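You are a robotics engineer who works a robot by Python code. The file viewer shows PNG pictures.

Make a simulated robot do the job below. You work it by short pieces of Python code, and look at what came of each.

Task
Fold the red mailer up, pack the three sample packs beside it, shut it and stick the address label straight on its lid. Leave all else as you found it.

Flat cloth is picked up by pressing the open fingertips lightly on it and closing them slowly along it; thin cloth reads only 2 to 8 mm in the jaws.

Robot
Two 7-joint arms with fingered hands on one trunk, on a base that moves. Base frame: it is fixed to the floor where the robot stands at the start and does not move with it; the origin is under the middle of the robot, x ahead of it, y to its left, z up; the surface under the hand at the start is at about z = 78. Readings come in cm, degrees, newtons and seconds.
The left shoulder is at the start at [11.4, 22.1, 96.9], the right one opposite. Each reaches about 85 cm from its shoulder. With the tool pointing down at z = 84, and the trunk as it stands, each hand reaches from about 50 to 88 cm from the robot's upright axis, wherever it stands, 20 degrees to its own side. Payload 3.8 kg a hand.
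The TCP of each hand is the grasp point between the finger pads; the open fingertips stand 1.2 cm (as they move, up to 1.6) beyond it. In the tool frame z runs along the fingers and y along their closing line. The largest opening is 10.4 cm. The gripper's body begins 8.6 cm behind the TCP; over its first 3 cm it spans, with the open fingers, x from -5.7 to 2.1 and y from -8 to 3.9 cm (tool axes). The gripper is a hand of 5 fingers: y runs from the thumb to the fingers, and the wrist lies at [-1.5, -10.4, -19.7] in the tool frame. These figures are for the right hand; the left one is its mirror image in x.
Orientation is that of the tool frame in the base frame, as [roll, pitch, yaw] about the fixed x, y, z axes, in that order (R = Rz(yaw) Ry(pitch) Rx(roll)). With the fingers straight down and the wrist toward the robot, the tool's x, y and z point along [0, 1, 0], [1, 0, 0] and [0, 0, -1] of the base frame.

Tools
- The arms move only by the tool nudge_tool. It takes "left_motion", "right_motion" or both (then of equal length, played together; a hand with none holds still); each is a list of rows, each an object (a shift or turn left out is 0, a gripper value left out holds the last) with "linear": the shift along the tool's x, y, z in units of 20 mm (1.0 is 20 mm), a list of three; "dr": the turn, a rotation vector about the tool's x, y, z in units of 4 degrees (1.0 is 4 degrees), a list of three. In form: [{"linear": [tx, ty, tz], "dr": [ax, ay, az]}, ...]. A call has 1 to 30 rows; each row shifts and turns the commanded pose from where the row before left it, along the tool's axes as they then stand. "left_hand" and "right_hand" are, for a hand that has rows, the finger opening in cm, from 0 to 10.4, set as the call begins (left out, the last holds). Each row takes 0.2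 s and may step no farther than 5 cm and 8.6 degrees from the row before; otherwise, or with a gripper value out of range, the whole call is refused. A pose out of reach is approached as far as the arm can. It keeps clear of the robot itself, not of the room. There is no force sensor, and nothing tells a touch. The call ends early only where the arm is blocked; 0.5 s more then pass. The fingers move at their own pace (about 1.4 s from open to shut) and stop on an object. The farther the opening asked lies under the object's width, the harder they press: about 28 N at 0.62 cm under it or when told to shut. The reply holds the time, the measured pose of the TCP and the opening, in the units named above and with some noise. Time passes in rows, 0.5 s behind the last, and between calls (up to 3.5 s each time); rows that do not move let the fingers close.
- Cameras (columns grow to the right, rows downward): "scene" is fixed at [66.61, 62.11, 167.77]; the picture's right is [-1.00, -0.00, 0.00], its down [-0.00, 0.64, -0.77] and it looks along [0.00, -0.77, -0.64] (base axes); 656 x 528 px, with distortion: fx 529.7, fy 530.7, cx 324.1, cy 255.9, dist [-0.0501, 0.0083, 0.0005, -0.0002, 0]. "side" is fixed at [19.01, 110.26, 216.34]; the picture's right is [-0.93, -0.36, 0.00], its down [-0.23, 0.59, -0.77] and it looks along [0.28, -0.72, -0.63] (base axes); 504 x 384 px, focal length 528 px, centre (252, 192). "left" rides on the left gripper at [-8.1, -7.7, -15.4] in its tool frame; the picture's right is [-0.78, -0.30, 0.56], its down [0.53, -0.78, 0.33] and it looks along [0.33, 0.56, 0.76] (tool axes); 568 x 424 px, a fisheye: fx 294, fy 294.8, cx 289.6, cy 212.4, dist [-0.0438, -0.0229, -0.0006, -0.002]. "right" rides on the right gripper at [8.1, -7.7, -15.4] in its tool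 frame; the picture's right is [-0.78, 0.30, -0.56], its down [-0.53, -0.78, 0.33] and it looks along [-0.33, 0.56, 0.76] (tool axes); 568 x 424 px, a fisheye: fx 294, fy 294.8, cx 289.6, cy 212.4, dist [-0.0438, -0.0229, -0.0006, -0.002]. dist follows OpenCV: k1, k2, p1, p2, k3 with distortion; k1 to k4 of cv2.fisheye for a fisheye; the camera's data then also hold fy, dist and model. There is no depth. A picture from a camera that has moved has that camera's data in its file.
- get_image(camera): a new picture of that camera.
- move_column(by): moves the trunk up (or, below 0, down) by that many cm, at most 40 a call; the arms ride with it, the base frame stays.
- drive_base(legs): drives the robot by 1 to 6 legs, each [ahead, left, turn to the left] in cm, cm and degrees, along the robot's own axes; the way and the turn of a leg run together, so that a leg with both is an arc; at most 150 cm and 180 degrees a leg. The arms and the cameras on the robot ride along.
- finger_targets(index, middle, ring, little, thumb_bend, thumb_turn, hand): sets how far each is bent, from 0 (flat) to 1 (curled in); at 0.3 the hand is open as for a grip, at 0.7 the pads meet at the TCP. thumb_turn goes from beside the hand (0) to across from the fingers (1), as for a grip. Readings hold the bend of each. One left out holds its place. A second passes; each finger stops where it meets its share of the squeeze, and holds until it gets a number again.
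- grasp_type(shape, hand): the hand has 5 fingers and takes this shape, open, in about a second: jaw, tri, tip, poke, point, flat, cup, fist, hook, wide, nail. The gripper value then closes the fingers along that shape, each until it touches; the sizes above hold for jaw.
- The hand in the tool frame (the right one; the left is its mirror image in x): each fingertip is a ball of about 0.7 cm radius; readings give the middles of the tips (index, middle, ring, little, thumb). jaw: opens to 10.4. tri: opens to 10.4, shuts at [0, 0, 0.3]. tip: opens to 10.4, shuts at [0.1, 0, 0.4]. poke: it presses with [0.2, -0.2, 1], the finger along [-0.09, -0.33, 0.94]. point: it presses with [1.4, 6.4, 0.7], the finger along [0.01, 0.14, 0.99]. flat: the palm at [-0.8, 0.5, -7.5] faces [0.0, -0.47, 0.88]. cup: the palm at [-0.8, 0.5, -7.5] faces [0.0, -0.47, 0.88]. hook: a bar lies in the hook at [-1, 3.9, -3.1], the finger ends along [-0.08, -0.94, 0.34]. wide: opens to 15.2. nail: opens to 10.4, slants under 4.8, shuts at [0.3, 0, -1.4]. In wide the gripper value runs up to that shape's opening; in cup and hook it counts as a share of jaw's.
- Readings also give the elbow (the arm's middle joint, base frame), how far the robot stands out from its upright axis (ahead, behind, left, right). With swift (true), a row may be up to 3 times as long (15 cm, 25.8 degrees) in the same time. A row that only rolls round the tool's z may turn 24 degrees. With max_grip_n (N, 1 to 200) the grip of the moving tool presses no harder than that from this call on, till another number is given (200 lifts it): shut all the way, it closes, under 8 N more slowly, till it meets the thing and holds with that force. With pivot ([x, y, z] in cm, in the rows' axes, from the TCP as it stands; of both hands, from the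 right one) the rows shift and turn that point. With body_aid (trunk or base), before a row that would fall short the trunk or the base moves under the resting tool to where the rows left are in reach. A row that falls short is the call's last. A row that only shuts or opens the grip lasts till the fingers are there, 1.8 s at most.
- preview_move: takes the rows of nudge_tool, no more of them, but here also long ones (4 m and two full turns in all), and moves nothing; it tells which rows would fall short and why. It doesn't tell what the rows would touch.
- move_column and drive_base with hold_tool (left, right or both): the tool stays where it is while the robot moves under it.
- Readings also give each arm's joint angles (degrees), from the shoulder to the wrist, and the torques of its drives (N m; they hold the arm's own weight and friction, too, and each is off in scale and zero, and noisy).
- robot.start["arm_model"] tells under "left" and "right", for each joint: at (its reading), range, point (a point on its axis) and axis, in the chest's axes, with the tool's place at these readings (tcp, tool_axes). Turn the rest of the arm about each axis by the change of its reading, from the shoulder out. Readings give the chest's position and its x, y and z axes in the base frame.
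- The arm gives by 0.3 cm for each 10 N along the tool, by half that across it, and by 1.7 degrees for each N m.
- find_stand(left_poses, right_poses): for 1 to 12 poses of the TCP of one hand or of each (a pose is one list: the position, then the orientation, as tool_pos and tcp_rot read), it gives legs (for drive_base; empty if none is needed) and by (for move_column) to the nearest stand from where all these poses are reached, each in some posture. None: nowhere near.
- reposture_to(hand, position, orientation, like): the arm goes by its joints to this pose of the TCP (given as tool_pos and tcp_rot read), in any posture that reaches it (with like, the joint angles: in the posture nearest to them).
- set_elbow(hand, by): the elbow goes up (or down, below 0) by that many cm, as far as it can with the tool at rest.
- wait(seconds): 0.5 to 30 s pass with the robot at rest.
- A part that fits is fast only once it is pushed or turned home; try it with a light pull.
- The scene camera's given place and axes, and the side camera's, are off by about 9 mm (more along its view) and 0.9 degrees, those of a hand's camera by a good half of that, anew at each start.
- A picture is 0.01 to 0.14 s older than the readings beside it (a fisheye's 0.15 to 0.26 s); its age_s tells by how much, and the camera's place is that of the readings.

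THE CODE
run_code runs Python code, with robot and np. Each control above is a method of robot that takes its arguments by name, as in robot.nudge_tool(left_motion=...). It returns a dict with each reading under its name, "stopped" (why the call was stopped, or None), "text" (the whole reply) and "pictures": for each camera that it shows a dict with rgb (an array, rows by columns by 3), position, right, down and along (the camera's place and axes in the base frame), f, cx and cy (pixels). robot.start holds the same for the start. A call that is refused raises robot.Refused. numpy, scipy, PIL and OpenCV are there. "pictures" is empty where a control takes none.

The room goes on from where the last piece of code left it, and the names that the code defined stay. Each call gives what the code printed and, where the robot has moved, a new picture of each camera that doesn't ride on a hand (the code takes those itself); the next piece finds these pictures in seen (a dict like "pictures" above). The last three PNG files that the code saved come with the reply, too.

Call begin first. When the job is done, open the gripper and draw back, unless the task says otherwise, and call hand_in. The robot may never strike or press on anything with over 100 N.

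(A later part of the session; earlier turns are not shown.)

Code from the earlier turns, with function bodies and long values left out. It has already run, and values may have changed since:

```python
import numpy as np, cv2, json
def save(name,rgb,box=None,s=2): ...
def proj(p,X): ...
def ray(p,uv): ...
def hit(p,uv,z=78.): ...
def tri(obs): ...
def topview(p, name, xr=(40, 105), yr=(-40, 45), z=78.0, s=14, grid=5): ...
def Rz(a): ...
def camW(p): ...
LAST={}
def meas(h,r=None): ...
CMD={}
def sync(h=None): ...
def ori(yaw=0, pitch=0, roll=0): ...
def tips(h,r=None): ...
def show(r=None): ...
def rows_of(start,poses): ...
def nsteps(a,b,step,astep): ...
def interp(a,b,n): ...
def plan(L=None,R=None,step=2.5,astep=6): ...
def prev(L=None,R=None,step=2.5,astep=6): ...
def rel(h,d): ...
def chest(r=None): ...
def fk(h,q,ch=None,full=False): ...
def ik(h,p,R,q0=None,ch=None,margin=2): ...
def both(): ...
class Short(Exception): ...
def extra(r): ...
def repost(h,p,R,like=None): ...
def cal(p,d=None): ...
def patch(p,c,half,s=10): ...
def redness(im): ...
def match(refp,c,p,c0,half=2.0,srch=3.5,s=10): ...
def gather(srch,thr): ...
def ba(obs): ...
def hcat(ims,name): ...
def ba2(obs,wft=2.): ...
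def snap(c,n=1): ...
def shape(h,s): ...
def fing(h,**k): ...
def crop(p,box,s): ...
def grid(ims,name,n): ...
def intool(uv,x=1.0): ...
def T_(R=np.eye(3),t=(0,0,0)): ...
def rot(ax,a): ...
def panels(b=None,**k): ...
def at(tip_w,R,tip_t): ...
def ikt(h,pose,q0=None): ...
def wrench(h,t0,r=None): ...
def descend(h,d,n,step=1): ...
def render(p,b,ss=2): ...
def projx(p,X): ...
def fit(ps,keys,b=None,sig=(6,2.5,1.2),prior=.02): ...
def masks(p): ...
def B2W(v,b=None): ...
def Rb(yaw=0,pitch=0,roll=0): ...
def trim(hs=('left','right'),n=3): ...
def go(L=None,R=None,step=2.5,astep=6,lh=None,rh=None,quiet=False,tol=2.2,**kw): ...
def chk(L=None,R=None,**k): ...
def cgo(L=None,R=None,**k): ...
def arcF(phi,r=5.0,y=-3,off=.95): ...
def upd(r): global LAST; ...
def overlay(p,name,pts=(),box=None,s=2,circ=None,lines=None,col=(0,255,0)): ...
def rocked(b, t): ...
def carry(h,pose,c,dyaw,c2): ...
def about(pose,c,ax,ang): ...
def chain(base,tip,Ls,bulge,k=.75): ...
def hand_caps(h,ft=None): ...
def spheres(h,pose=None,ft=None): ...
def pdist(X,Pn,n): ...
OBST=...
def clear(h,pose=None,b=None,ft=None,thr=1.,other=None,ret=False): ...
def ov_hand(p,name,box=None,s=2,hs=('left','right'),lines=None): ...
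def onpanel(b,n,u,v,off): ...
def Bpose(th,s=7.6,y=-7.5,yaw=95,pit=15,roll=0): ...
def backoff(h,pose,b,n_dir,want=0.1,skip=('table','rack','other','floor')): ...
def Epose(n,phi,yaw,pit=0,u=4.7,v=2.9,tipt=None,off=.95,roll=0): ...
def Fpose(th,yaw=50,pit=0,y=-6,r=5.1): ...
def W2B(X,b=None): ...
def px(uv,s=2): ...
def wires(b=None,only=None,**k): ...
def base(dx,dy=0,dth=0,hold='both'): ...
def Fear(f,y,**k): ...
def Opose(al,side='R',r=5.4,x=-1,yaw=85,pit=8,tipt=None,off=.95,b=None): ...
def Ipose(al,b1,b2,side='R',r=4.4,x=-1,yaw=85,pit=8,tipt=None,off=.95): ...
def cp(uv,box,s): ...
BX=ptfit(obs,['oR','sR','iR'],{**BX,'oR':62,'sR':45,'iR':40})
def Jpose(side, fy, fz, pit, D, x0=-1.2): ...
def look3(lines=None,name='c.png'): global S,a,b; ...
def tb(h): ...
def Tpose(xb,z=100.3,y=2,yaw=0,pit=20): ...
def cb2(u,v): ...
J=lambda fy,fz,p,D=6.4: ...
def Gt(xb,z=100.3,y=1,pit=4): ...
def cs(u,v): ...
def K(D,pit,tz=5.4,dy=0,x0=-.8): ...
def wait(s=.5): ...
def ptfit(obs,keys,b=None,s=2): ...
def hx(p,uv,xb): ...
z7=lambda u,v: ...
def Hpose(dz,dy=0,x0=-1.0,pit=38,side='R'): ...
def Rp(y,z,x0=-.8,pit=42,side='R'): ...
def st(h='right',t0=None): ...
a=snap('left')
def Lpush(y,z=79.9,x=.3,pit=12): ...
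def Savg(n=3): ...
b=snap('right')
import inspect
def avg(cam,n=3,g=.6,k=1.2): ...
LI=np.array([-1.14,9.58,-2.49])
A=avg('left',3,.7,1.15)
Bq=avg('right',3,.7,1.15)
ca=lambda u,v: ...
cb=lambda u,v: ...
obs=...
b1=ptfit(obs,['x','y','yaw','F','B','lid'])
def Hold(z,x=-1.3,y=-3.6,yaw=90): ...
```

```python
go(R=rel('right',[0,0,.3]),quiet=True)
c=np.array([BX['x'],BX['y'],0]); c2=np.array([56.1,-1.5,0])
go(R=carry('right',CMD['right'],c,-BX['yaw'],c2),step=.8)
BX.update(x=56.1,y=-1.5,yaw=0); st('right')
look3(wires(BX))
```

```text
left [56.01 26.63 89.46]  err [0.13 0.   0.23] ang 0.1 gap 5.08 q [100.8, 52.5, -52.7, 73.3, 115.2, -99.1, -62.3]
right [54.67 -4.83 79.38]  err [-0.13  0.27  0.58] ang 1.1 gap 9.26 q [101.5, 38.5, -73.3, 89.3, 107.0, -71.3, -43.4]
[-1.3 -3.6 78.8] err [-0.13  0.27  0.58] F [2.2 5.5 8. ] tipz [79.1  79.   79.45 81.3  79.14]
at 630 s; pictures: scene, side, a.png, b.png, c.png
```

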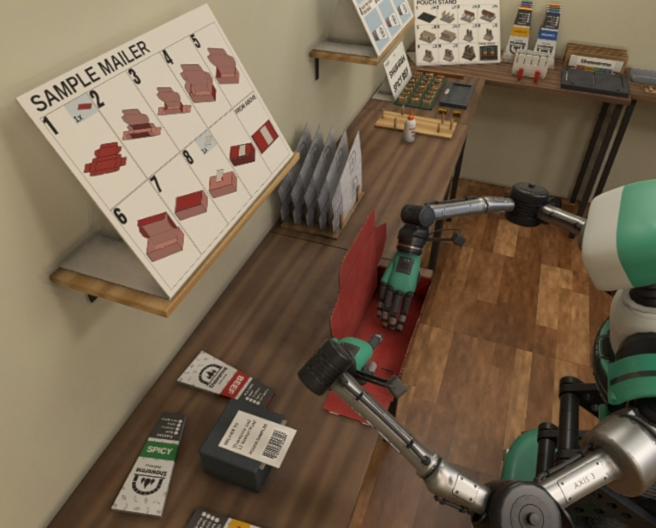

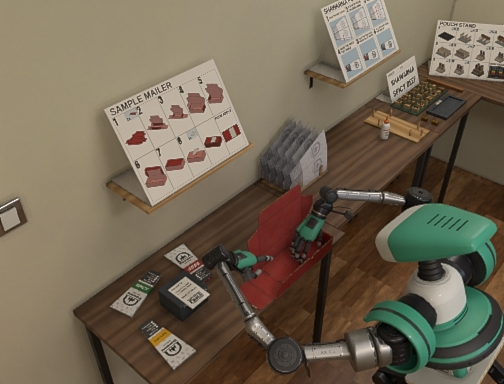

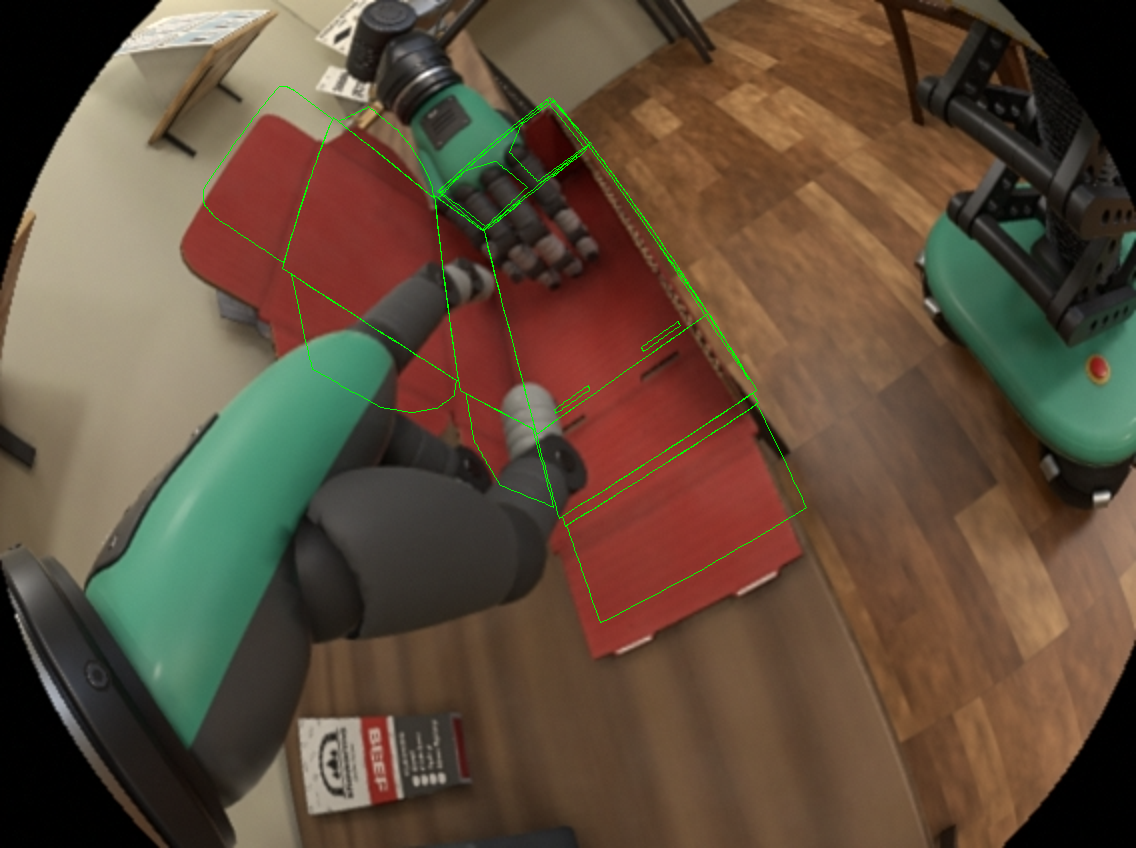

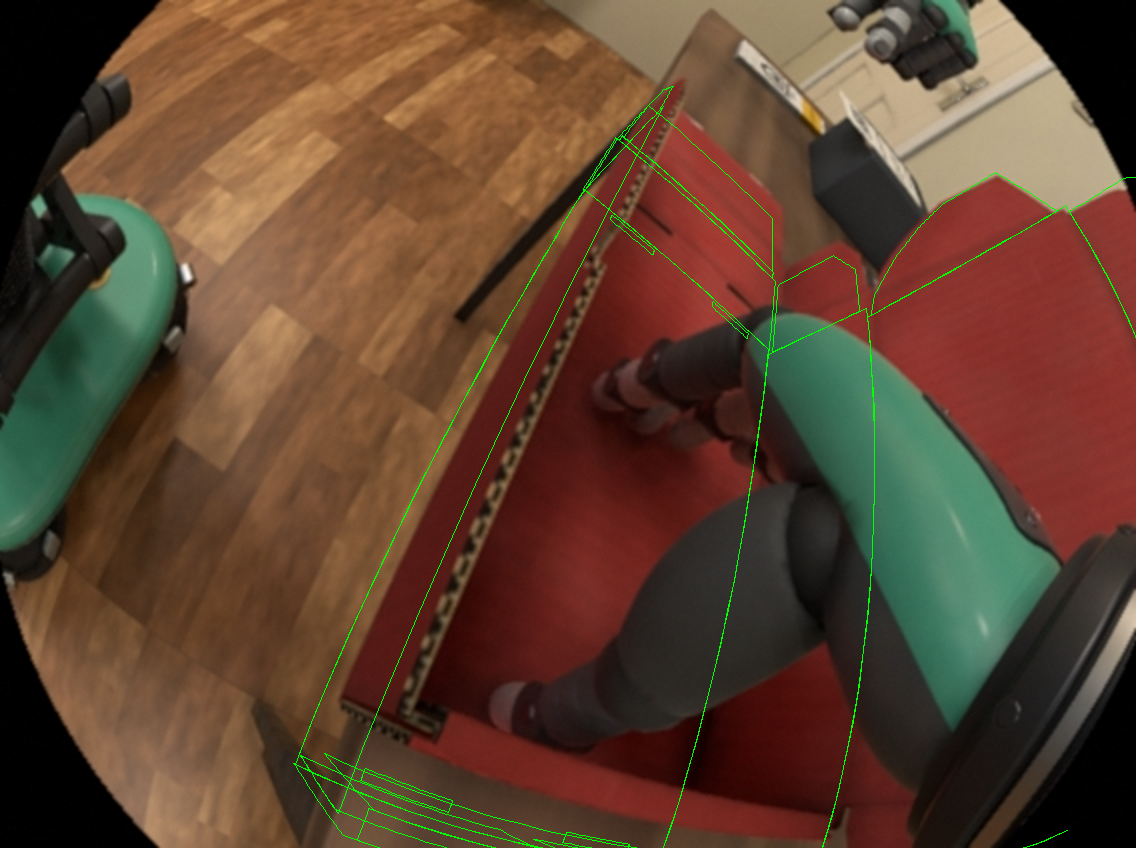

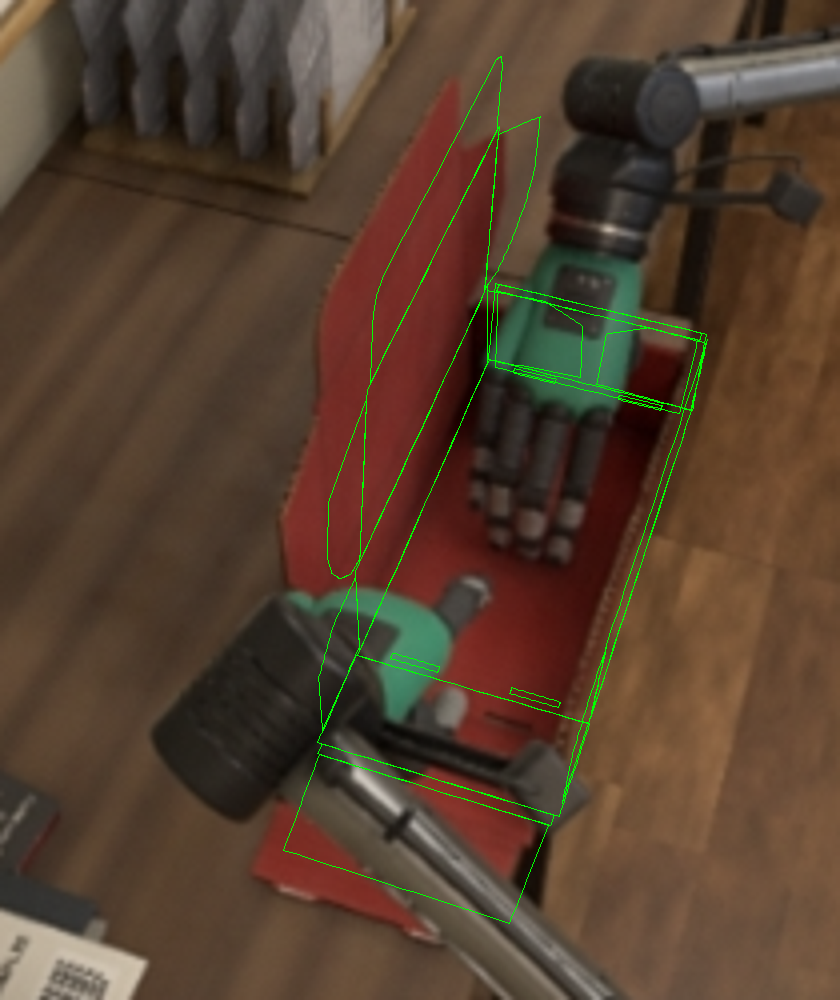

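```python
obs=[(a,(659,366),'floor',('p',-3.38,12.27,.1)),(a,(803,551),'iL',('v',2)),(a,(595,660),'iL',('v',1)),(a,(758,432),'oL',('v',2)),(a,(553,552),'oL',('v',1)),
(b,(654,219),'floor',('p',-3.38,12.27,.1)),(b,(343,700),'oR',('v',0)),(b,(410,742),'oR',('v',1)),(b,(500,480),'F',1),(b,(572,320),'F',1),(b,(845,812),'B',('v',1))]
b1=ptfit(obs,['x','y','yaw','F','B']); 
BX.update(b1); print(tb('right'))
```

```text
{'x': 56.76, 'y': 0.63, 'yaw': -0.51, 'F': 86.07, 'B': 80.19} [ 1.9  1.4  3.3  3.6  1.1  2.9  1.8 -0.2  1.7  2.  -0.2  1.6 -1.8  2.1  2.1 -1.2 -0.4  0.4 -0.6  8.2]
[[ -2.69   0.15  79.1 ]
 [ -0.99   0.29  79.  ]
 [  0.72   0.56  79.45]
 [  2.16   0.05  81.3 ]
 [ -2.12 -11.05  79.14]]
at 630 s; pictures: none, as the robot has not moved
```

```python
BX.update(B=85,lid=4)
go(R=rel('right',[0,-2.2,0]),step=.6,quiet=True)
go(R=rel('right',[0,.5,-.2]),step=.6,quiet=True)
c=np.array([55.,-5,0])
go(R=carry('right',CMD['right'],c,1.2,c+[-1.0,0,0]),step=.3); st('right')
BX.update(x=56,y=-1.5,yaw=0)
look3(wires(BX))
```

```text
left [56.02 26.64 89.47]  err [0.14 0.01 0.24] ang 0.1 gap 5.08 q [100.8, 52.5, -52.7, 73.3, 115.2, -99.1, -62.3]
right [53.97 -6.63 79.24]  err [0.13 0.17 0.64] ang 1.6 gap 9.92 q [100.0, 41.9, -71.8, 91.8, 107.6, -72.0, -45.1]
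[-2.86 -7.46 78.6 ] err [0.13 0.17 0.64] F [7.2 4.  9.2] tipz [79.   79.14 79.36 81.33 79.16]
at 634 s; pictures: scene, side, a.png, b.png, c.png
```

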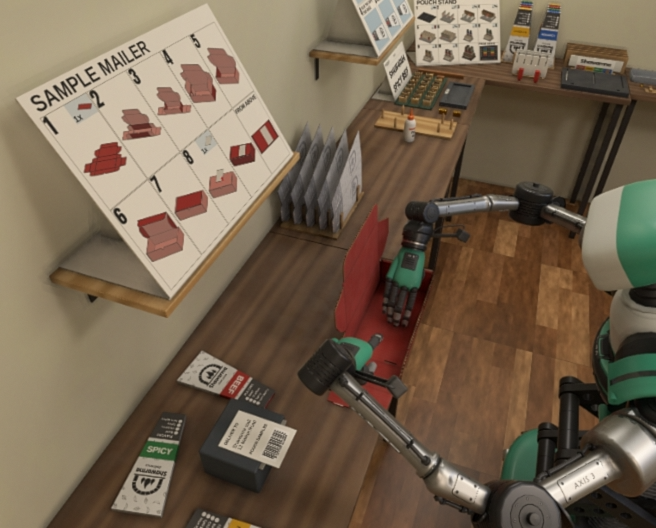

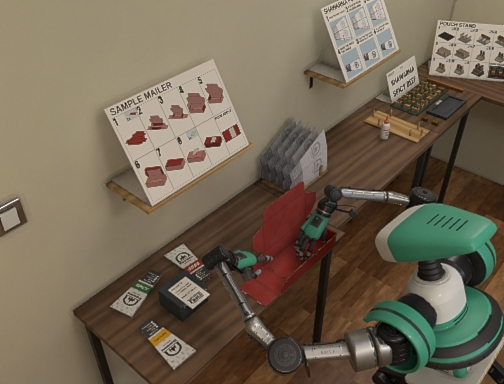

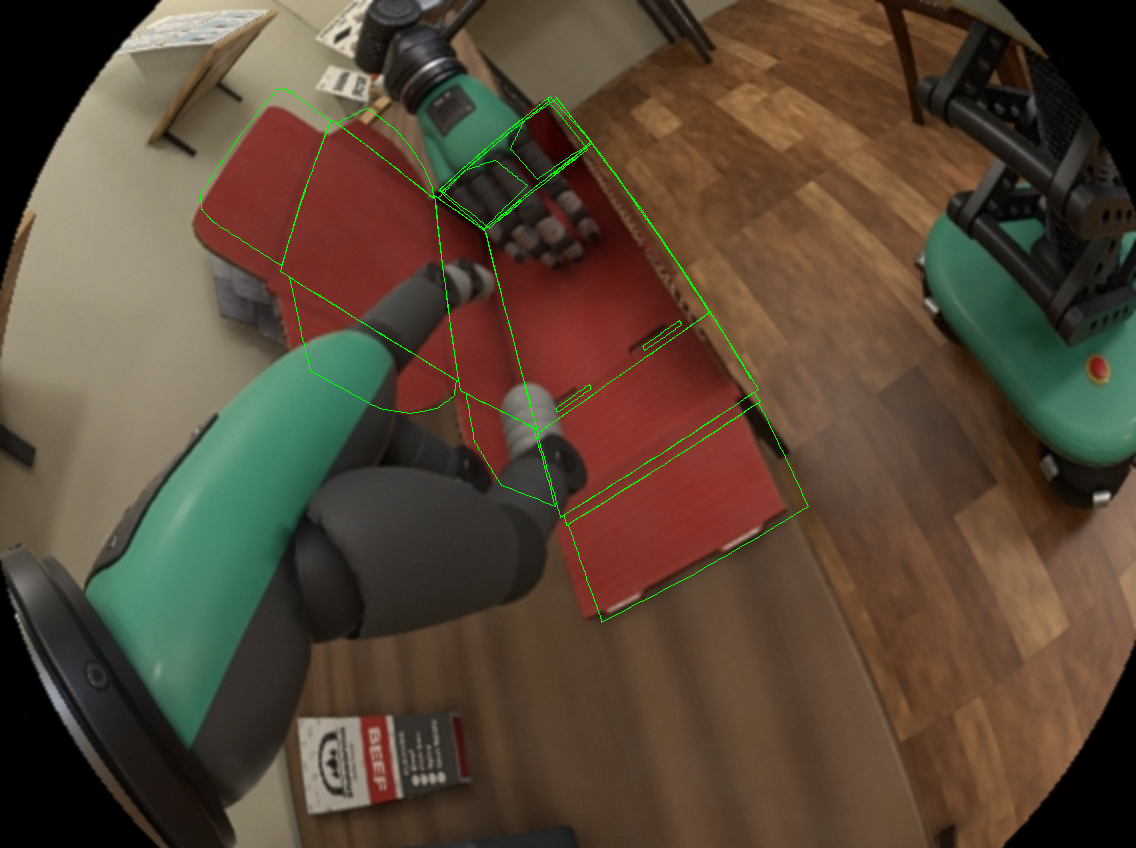

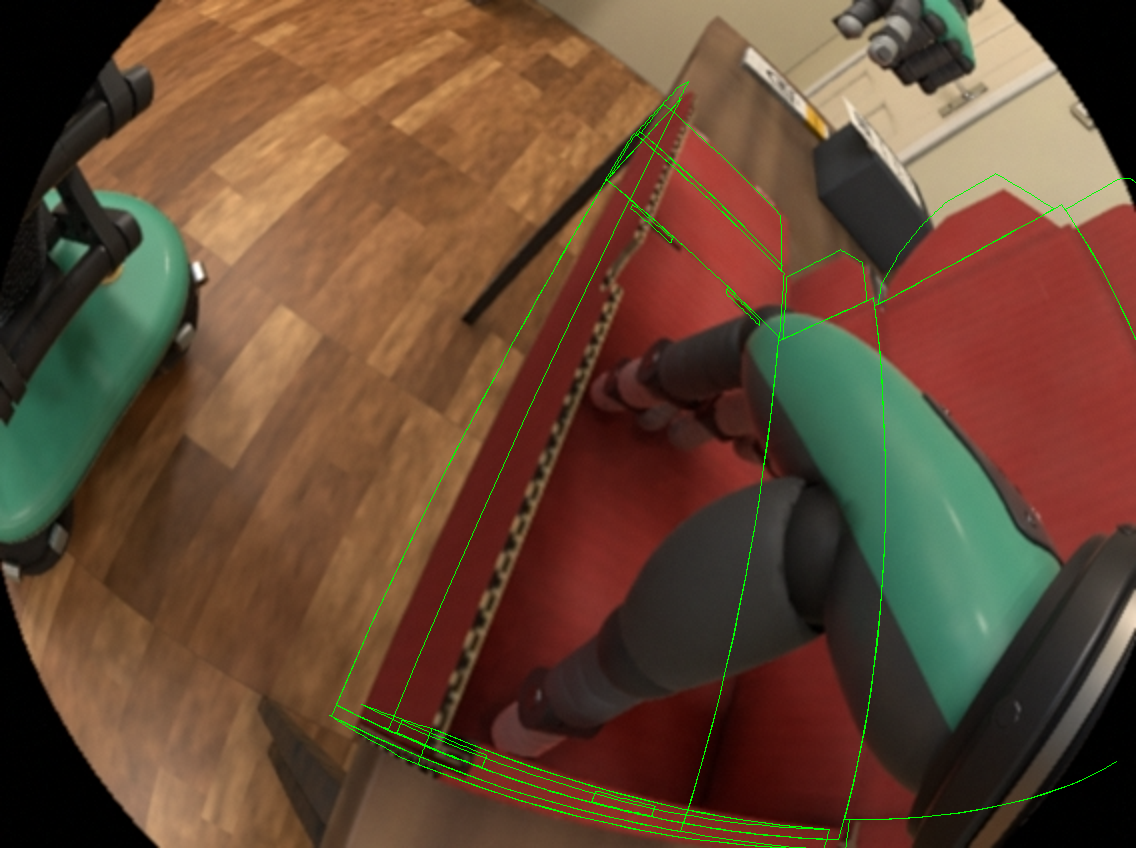

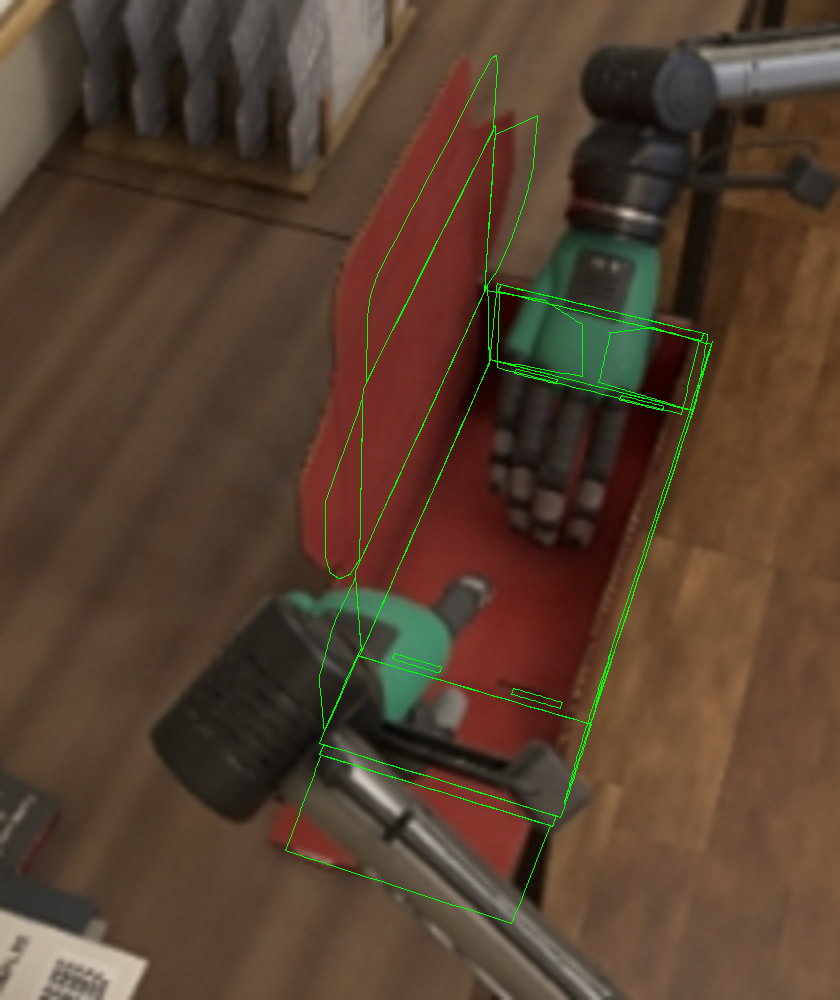

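```python
obs=[(a,(648,337),'floor',('p',-3.38,12.27,.1)),(a,(786,510),'iL',('v',2)),(a,(586,620),'iL',('v',1)),(a,(741,397),'oL',('v',2)),
(b,(664,232),'floor',('p',-3.38,12.27,.1)),(b,(360,718),'oR',('v',0)),(b,(425,775),'oR',('v',1)),(b,(530,500),'F',1),(b,(595,340),'F',1),(b,(1004,190),'wL',('v',5)),(b,(1075,226),'lid',('v',2))]
b1=ptfit(obs,['x','y','yaw','F','lid']); BX.update(b1)
go(R=rel('right',[0,0,1.6]),quiet=True); go(R=Hold(80.2),quiet=True); T0=np.array(LAST['right_joint torques'])
go(R=Hold(78.0),step=.5); st('right')
FT=np.array(LAST['left_fingertips'])
def EB(phi,v=2.1,u=4.6): return Epose('eBL',phi,-np.interp(phi,[0,90,139],[98,85,70]),np.interp(phi,[0,139],[0,-2]),u=u,v=v,tipt=LI)
for phi in (-15,0,30,60,90,115,139):
    p=EB(phi); print(phi,(p[0]+p[1]@LI).round(1),clear('left',p,{**BX,'eBL':max(phi,0)}))
```

```text
{'x': 56.66, 'y': -1.66, 'yaw': -0.64, 'F': 87.45, 'lid': 2.31} [ 1.3  2.4  2.   2.9  0.1  2.7  1.4  0.3 -0.4  1.5 -6.9  4.4  2.8 -0.4 -0.8  1.   1.   0.8 -1.8 -0.2]
left [55.94 26.61 89.54]  err [ 0.06 -0.02  0.31] ang 0.1 gap 5.08 q [100.7, 52.5, -52.7, 73.2, 115.2, -99.1, -62.3]
right [55.12 -5.17 79.1 ]  err [-0.2   0.07  1.1 ] ang 1.8 gap 10.2 q [100.9, 38.5, -72.9, 88.3, 106.8, -70.8, -43.9]
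[-1.3 -3.6 78. ] err [-0.2   0.07  1.1 ] F [ 0.2 -0.9 17.4] tipz [78.89 79.03 79.25 81.22 78.87]
-15 [65.6 14.9 80. ] {}
0 [64.5 15.4 80.1] {'eBL': (-0.0, 'idx2')}
30 [62.1 15.2 80.4] {'eBL': (0.0, 'idx3')}
60 [60.  13.9 80.5] {'eBL': (0.0, 'idx3')}
90 [58.9 11.8 80.6] {'eBL': (0.0, 'idx3')}
115 [58.9  9.7 80.6] {'eBL': (0.0, 'idx3')}
139 [59.7  8.  80.5] {'eBL': (0.1, 'idx3')}
at 637 s; pictures: scene, side
```

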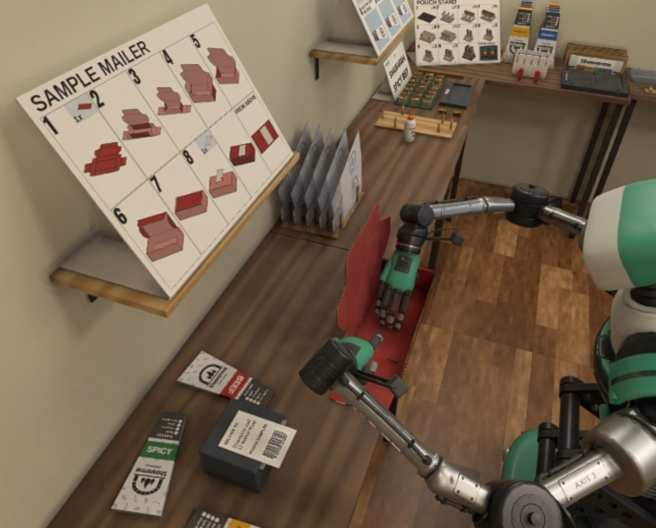

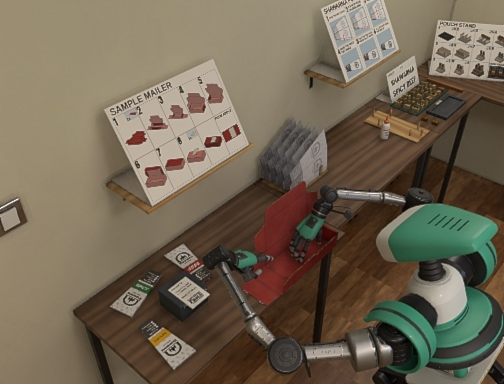

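```python
OBST['label']=((62,34,82),(77,45,86.5))
path=[at([57,19,87],Rb(-95,0),LI),at([66,19.5,85],Rb(-98,0),LI),at([66,18.5,81.5],Rb(-98,0),LI),EB(-15)]
pl=plan(L=path)['left']
for p in pl: 
    c=clear('left',p,BX,thr=1.5)
    if c: print((p[0]+p[1]@LI).round(1),c)
prev(L=path+[EB(p) for p in (0,30,60,90,115,139)])
```

```text
[63.7 19.4 85.5] {'label': (2.2, 'th1')}
[66.  19.5 85. ] {'labelbox': (2.1, 'th1'), 'label': (1.8, 'th1')}
[66.  19.  83.2] {'labelbox': (2.0, 'th1'), 'label': (2.0, 'th1')}
[66.  18.5 81.5] {'labelbox': (2.3, 'th1'), 'label': (2.3, 'th1')}
[65.8 16.7 80.8] {'eBL': (1.3, 'idx3')}
[65.6 14.9 80. ] {'eBL': (1.1, 'idx2'), 'table': (1.4, 'th3')}
left hand would fall short: row 6, 7 (row 6: the arm is stretched; short by 1.4 cm and 0.0 degrees; another posture of the arm reaches the last pose; with body_aid the robot looks for a place from which the rows are in reach)
left fingertips at the last pose, as now bent (base frame): [[58.8, -13.5, 80.6], [61.2, -3.4, 84.1], [62.7, -3.1, 84.5], [63.9, -3.0, 84.8], [58.3, -7.0, 80.9]]
at 637 s; pictures: scene, side
```

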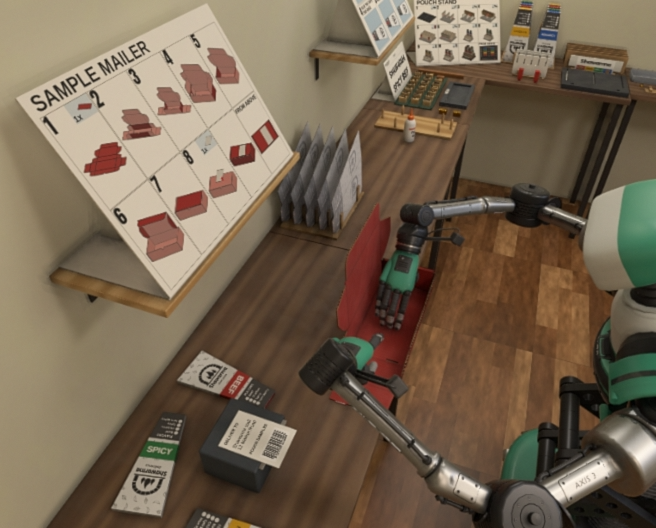

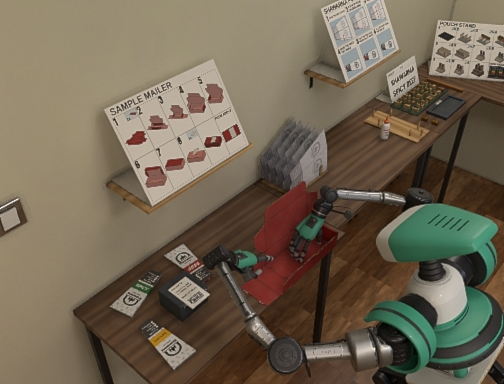

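```python
go(R=Hold(80.3),quiet=True)
base(4.3,0)
go(R=Hold(80.2),quiet=True); T0=np.array(LAST['right_joint torques'])
go(R=Hold(78.0),step=.5); st('right')
prev(L=path+[EB(p) for p in (0,30,60,90,115,139)])
```

```text
chest [ 8.79  0.03 98.32] [0.66, -0.52, -20.4]
left [56.03 26.58 89.43]  err [-0.05  0.09  0.06] ang 0.1 gap 5.08 q [97.4, 61.2, -51.9, 86.1, 119.9, -95.8, -58.5]
right [55.31 -5.23 79.25]  err [-0.01  0.01  1.25] ang 1.9 gap 9.71 q [100.1, 44.3, -73.1, 99.8, 105.9, -68.3, -38.2]
[-1.3 -3.6 78. ] err [-0.01  0.01  1.25] F [ 2.4  0.4 16.4] tipz [79.05 79.21 79.41 81.38 78.95]
every row is in reach
left fingertips at the last pose, as now bent (base frame): [[58.8, -13.3, 80.6], [61.2, -3.2, 84.2], [62.7, -2.9, 84.6], [63.9, -2.9, 84.9], [58.3, -6.8, 80.9]]
at 643 s; pictures: scene, side
```

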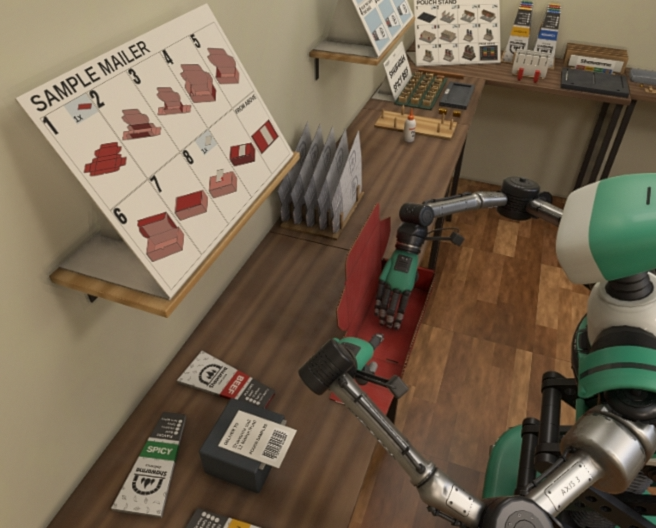

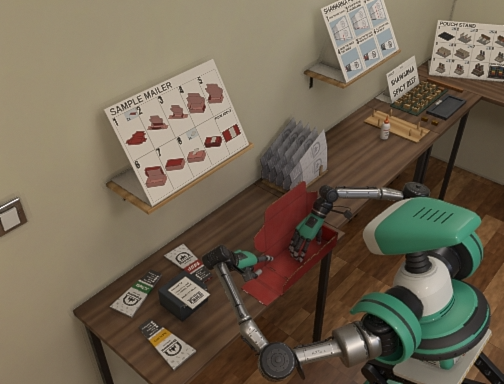

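```python
go(L=path,step=1.5)
TL=np.array(LAST['left_joint torques'])
look3(wires(BX))
```

```text
left [68.17 24.44 77.82]  err [-0.03  0.2   0.27] ang 0.4 gap 5.08 q [101.7, 31.4, -61.3, 40.8, 103.9, -98.4, -87.1]
right [55.23 -5.29 79.19]  err [-0.09 -0.05  1.19] ang 2.3 gap 10.09 q [99.8, 44.7, -72.8, 100.1, 106.3, -68.1, -38.7]
at 648 s; pictures: scene, side, a.png, b.png, c.png
```

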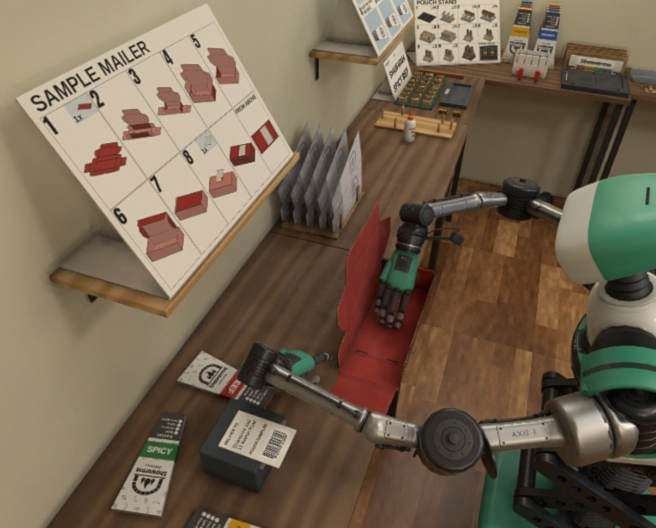

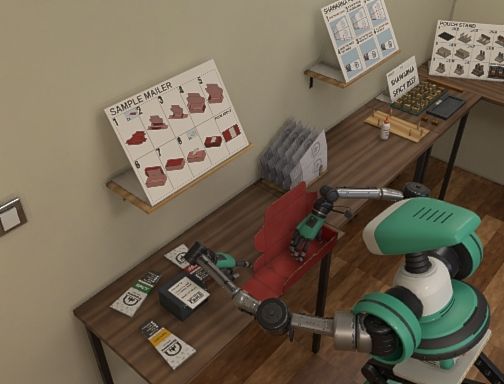

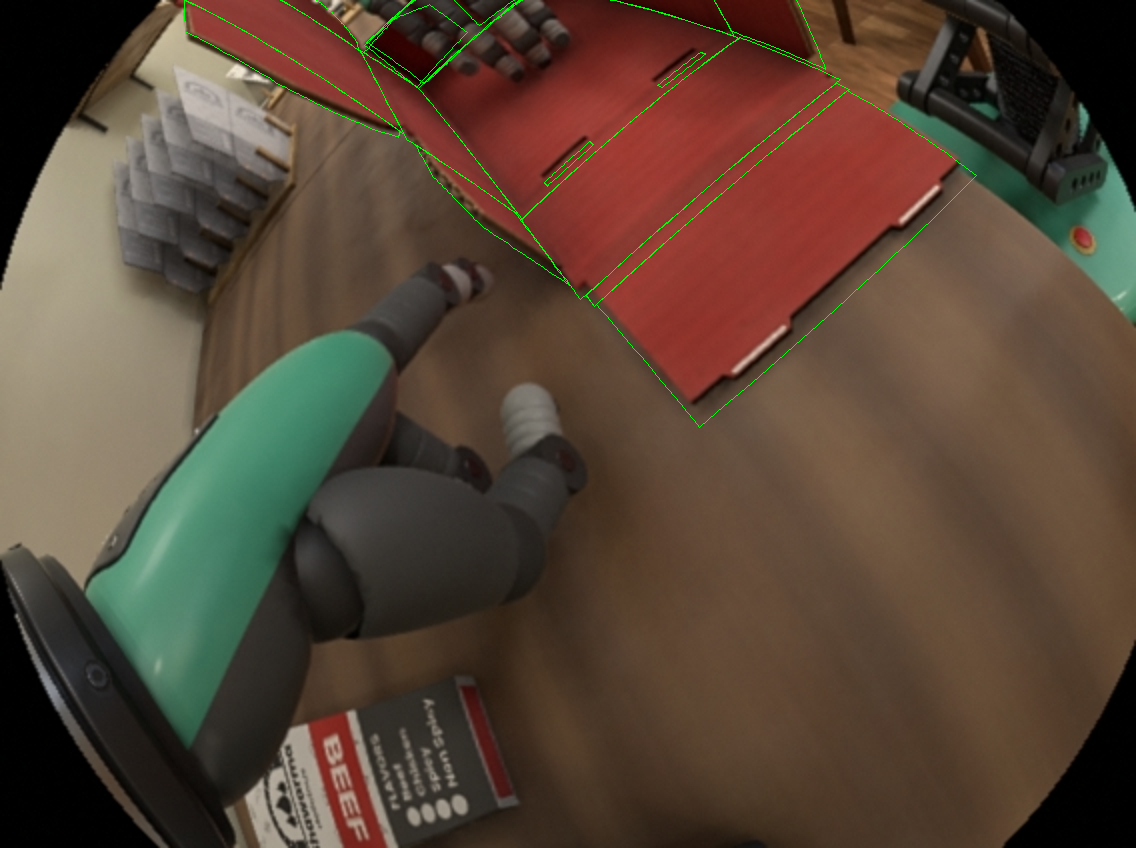

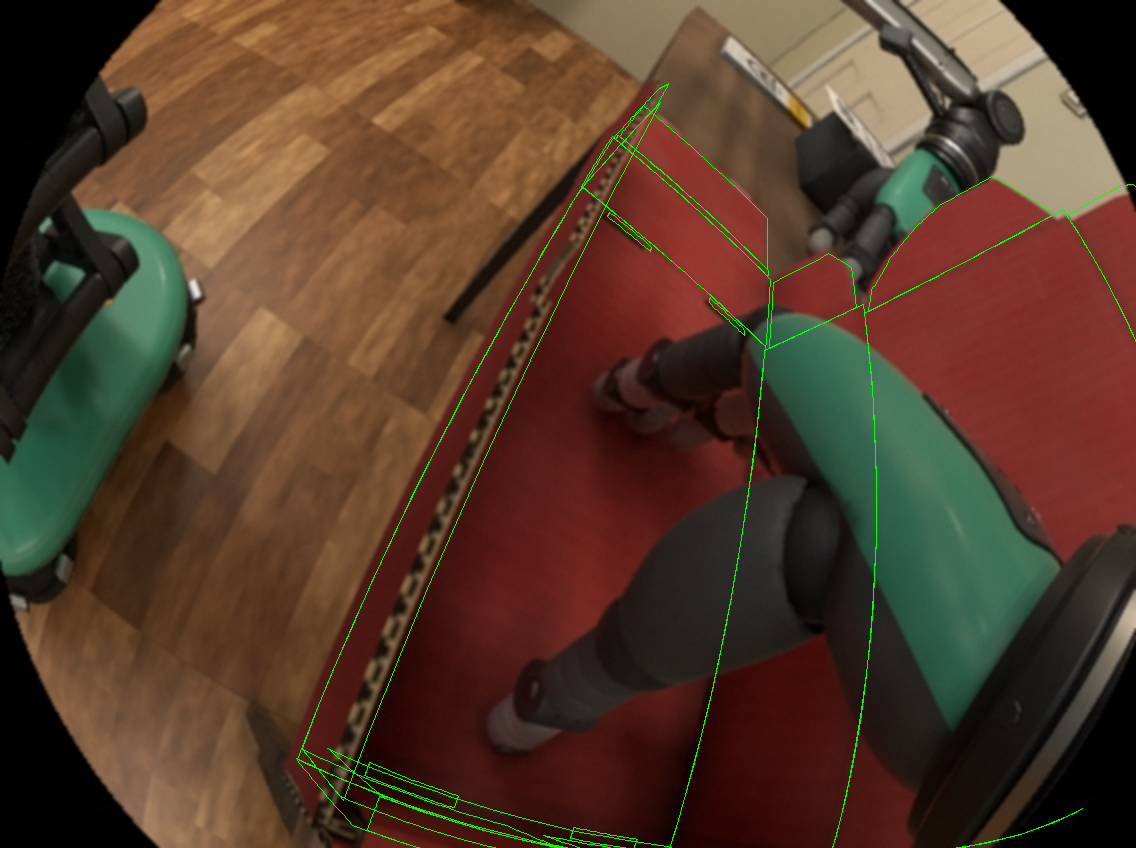

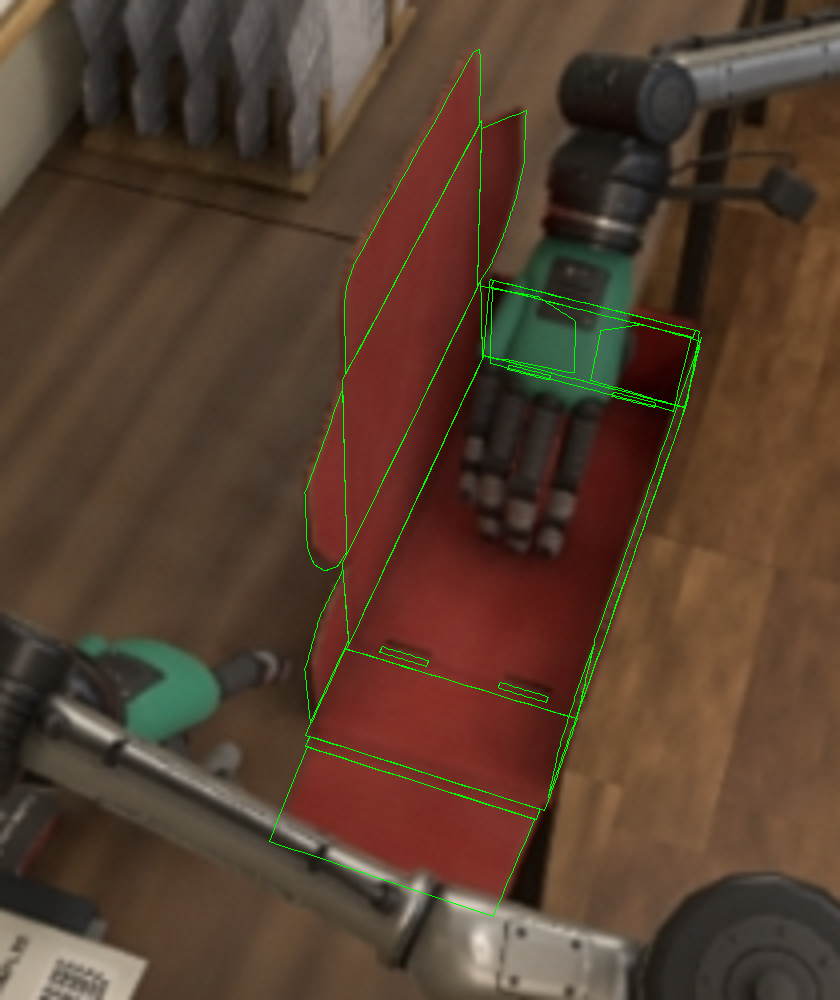

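```python
BX.update(y=-2.1,x=56.6)
go(L=[EB(p) for p in (-10,0,15,30,45,60)],step=.7); print(wrench('left',TL))
a1=snap('left')
go(L=[EB(p) for p in (75,90,105,120,130,140)],step=.7); print(wrench('left',TL))
b2=snap('right'); 
go(L=[EB(p) for p in (120,100,80,70)],step=1.2)
look3(wires(BX,eBL=88)); overlay(b2,'b.png',lines=wires(BX,eBL=140))
```

```text
left [61.12 23.29 78.11]  err [ 0.03  0.19 -0.07] ang 0.3 gap 4.97 q [90.3, 51.1, -56.3, 79.7, 106.5, -87.9, -63.7]
right [55.22 -5.27 79.24]  err [-0.1  -0.03  1.24] ang 1.7 gap 9.76 q [100.3, 44.3, -73.0, 99.9, 106.0, -68.7, -38.3]
[-0.57 -0.36  3.12]
left [57.62 17.25 78.32]  err [ 0.03  0.31 -0.07] ang 1.1 gap 5.59 q [87.5, 57.9, -58.0, 102.3, 98.2, -72.4, -31.8]
right [55.34 -5.34 79.29]  err [ 0.02 -0.09  1.29] ang 1.7 gap 9.54 q [100.1, 44.4, -73.1, 99.8, 105.8, -68.4, -38.2]
[-6.59  3.69  6.53]
left [60.48 22.57 78.41]  err [0.12 0.09 0.16] ang 0.2 gap 5.06 q [90.7, 52.8, -57.7, 83.2, 107.1, -85.9, -60.7]
right [55.37 -5.15 79.33]  err [0.05 0.09 1.33] ang 1.8 gap 9.57 q [100.4, 44.4, -73.1, 100.0, 105.6, -68.4, -37.6]
at 657 s; pictures: scene, side, a.png, c.png, b.png
```

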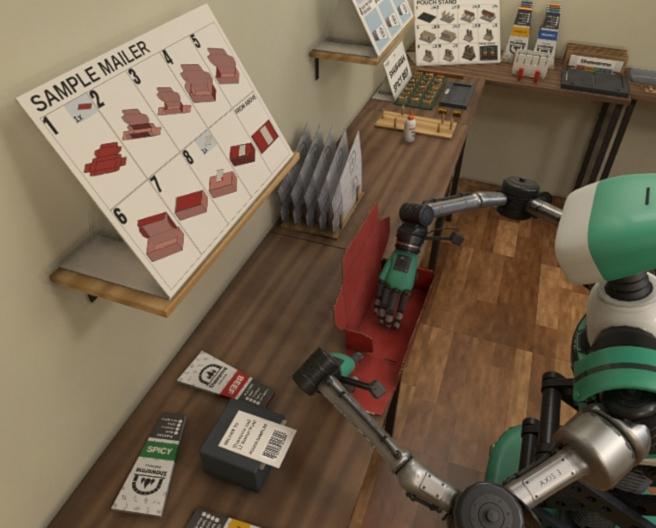

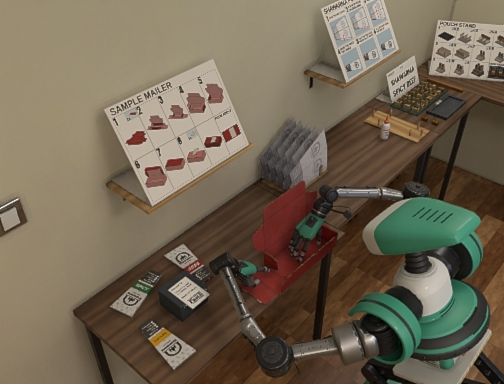

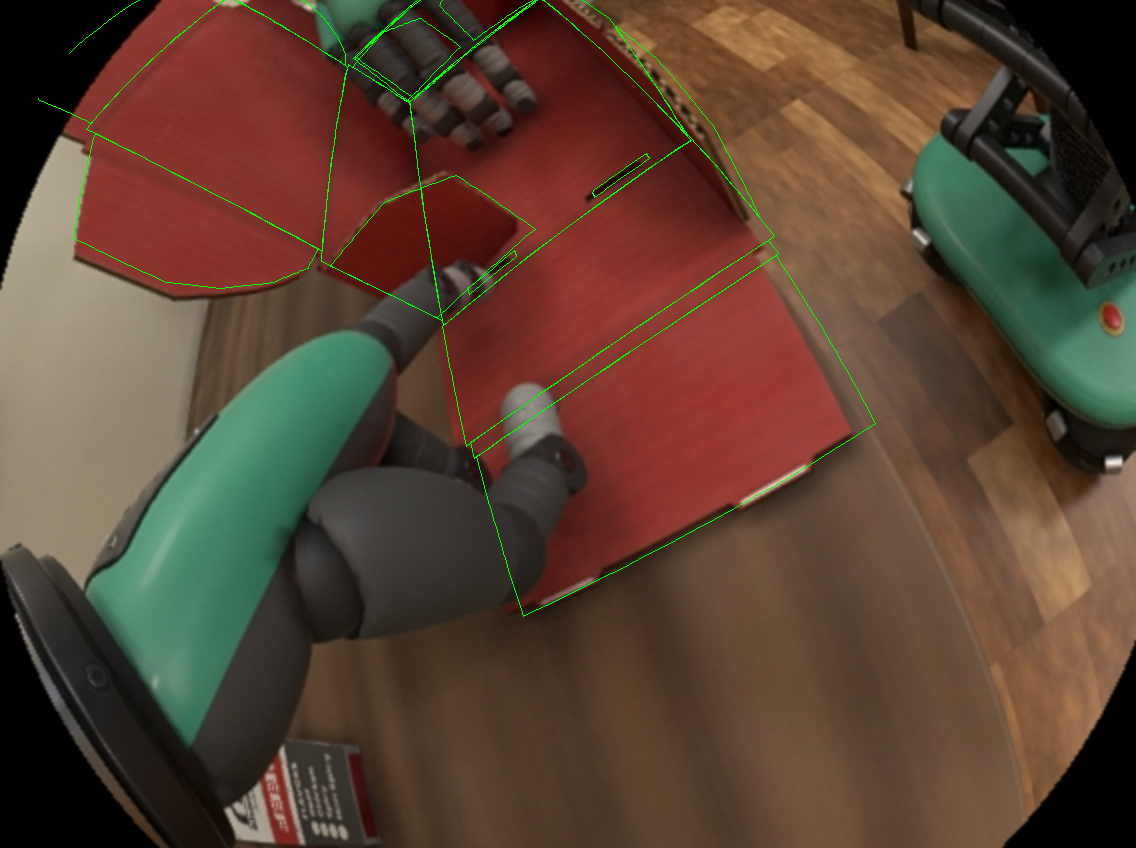

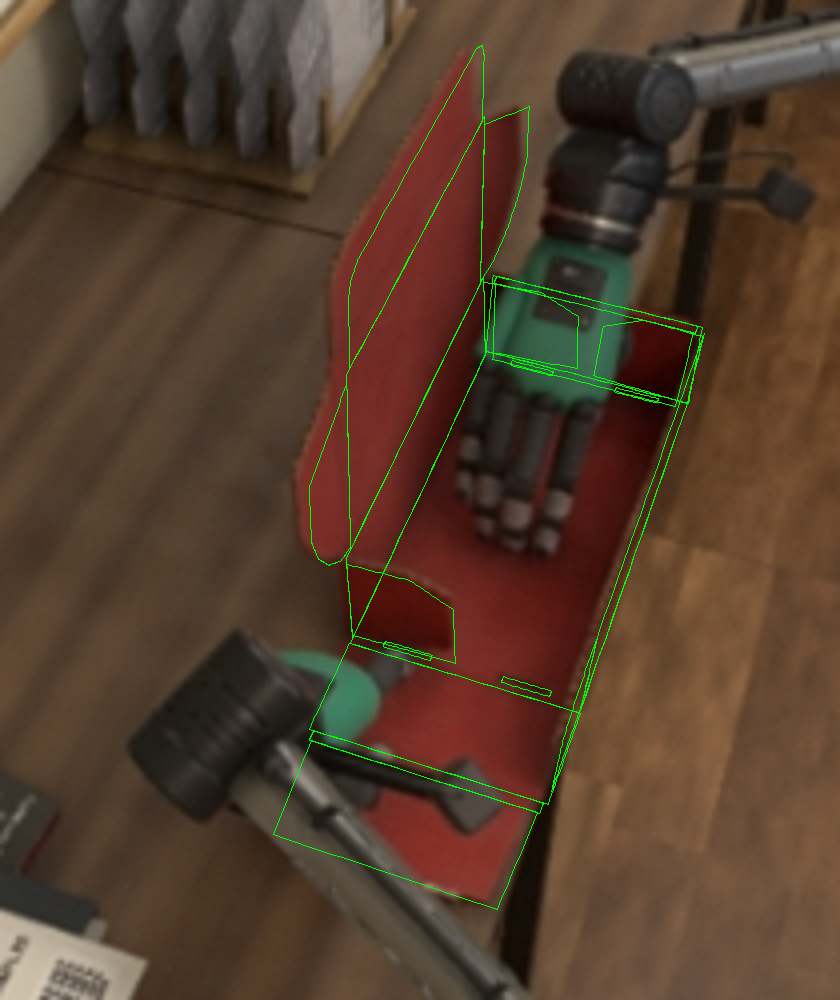

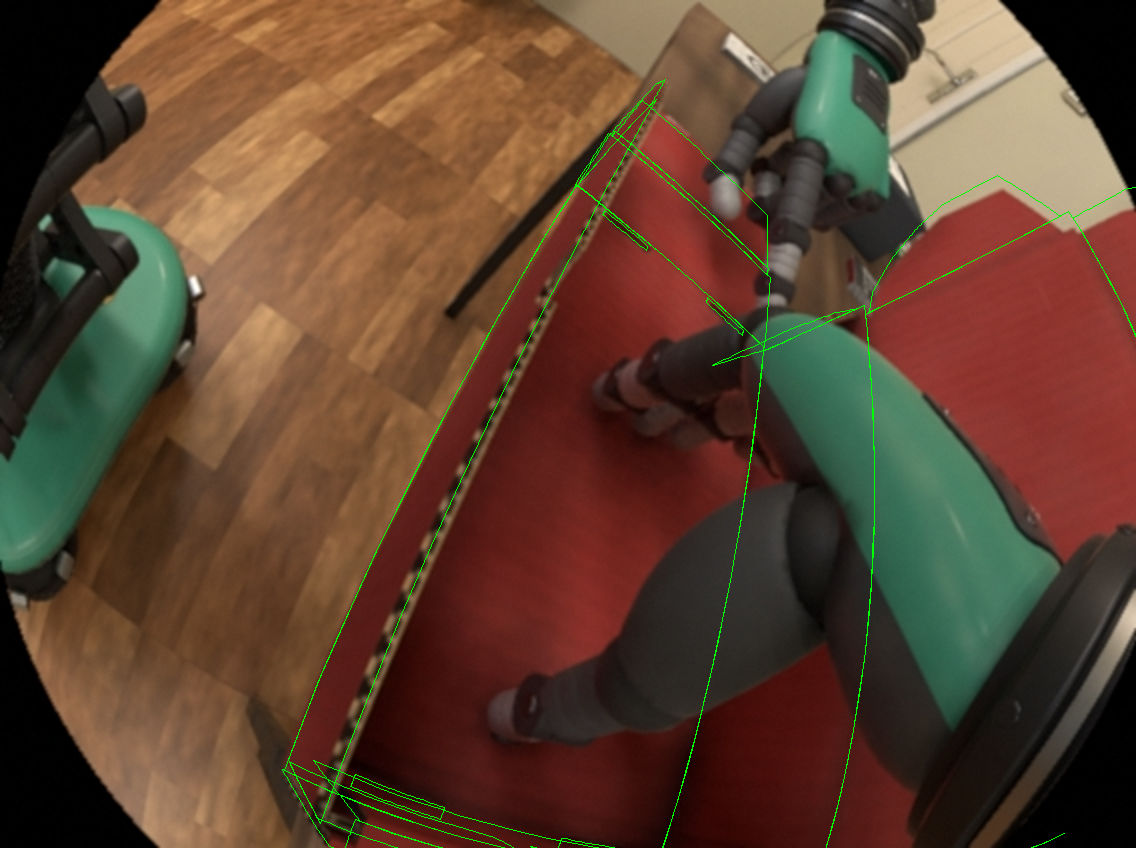

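```python
obs=[(a,(617,178),'floor',('p',-3.38,12.27,.1)),(a,(852,432),'iL',('v',2)),(a,(770,247),'oL',('v',2)),(a,(745,222),'eFL',('v',1)),(a,(650,70),'F',1),
(a,(517,230),'eBL',('v',1)),(a,(322,268),'B',('v',2)),(a,(75,258),'wL',('v',5)),(a,(445,173),'eBL',('v',2))]
b1=ptfit(obs,['x','y','yaw','F','B','lid','eBL']); BX.update(b1)
def EF(phi,v=2.1,u=4.6): return Epose('eFL',phi,-np.interp(phi,[-15,90,139],[58,92,101]),np.interp(phi,[0,139],[0,-2]),u=u,v=v,tipt=LI)
for phi in (-15,0,30,60,90,115,139):
    p=EF(phi); print(phi,(p[0]+p[1]@LI).round(1),clear('left',p,{**BX,'eFL':max(phi,0)}))
path=[at([57,19,82],Rb(-85,0),LI),at([48.5,19.5,82],Rb(-65,0),LI),EF(-15)]
for p in plan(L=path)['left']: 
    c=clear('left',p,BX,thr=1.2)
    if c: print((p[0]+p[1]@LI).round(1),c)
prev(L=path+[EF(p) for p in (0,30,60,90,115,139)]);
```

```text
{'x': 56.58, 'y': -2.3, 'yaw': -2.02, 'F': 88.15, 'B': 83.12, 'lid': 1.39, 'eBL': 89.53} [-1.5 -0.2  1.5  1.1 -3.7 -2.2  2.1  1.5  0.   3.5 -2.1 -3.4 -1.9 -3.  -0.8 -1.   1.2]
-15 [48.5 14.7 80.2] {}
0 [49.7 15.1 80.2] {'eFL': (0.0, 'idx3')}
30 [52.1 14.8 80.3] {'eFL': (0.0, 'idx3')}
60 [54.1 13.4 80.3] {'eFL': (-0.0, 'idx3')}
90 [55.1 11.2 80.4] {'eFL': (-0.0, 'idx3')}
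115 [55.   9.2 80.4] {'eFL': (-0.0, 'idx3')}
139 [54.1  7.4 80.3] {'eFL': (0.0, 'idx3')}
[48.5 14.7 80.2] {'eFL': (1.2, 'idx3')}
every row is in reach
left fingertips at the last pose, as now bent (base frame): [[53.4, -11.9, 80.4], [60.7, -4.5, 84.0], [62.1, -5.1, 84.4], [63.2, -5.7, 84.7], [56.4, -6.1, 80.7]]
at 659 s; pictures: scene, side
```

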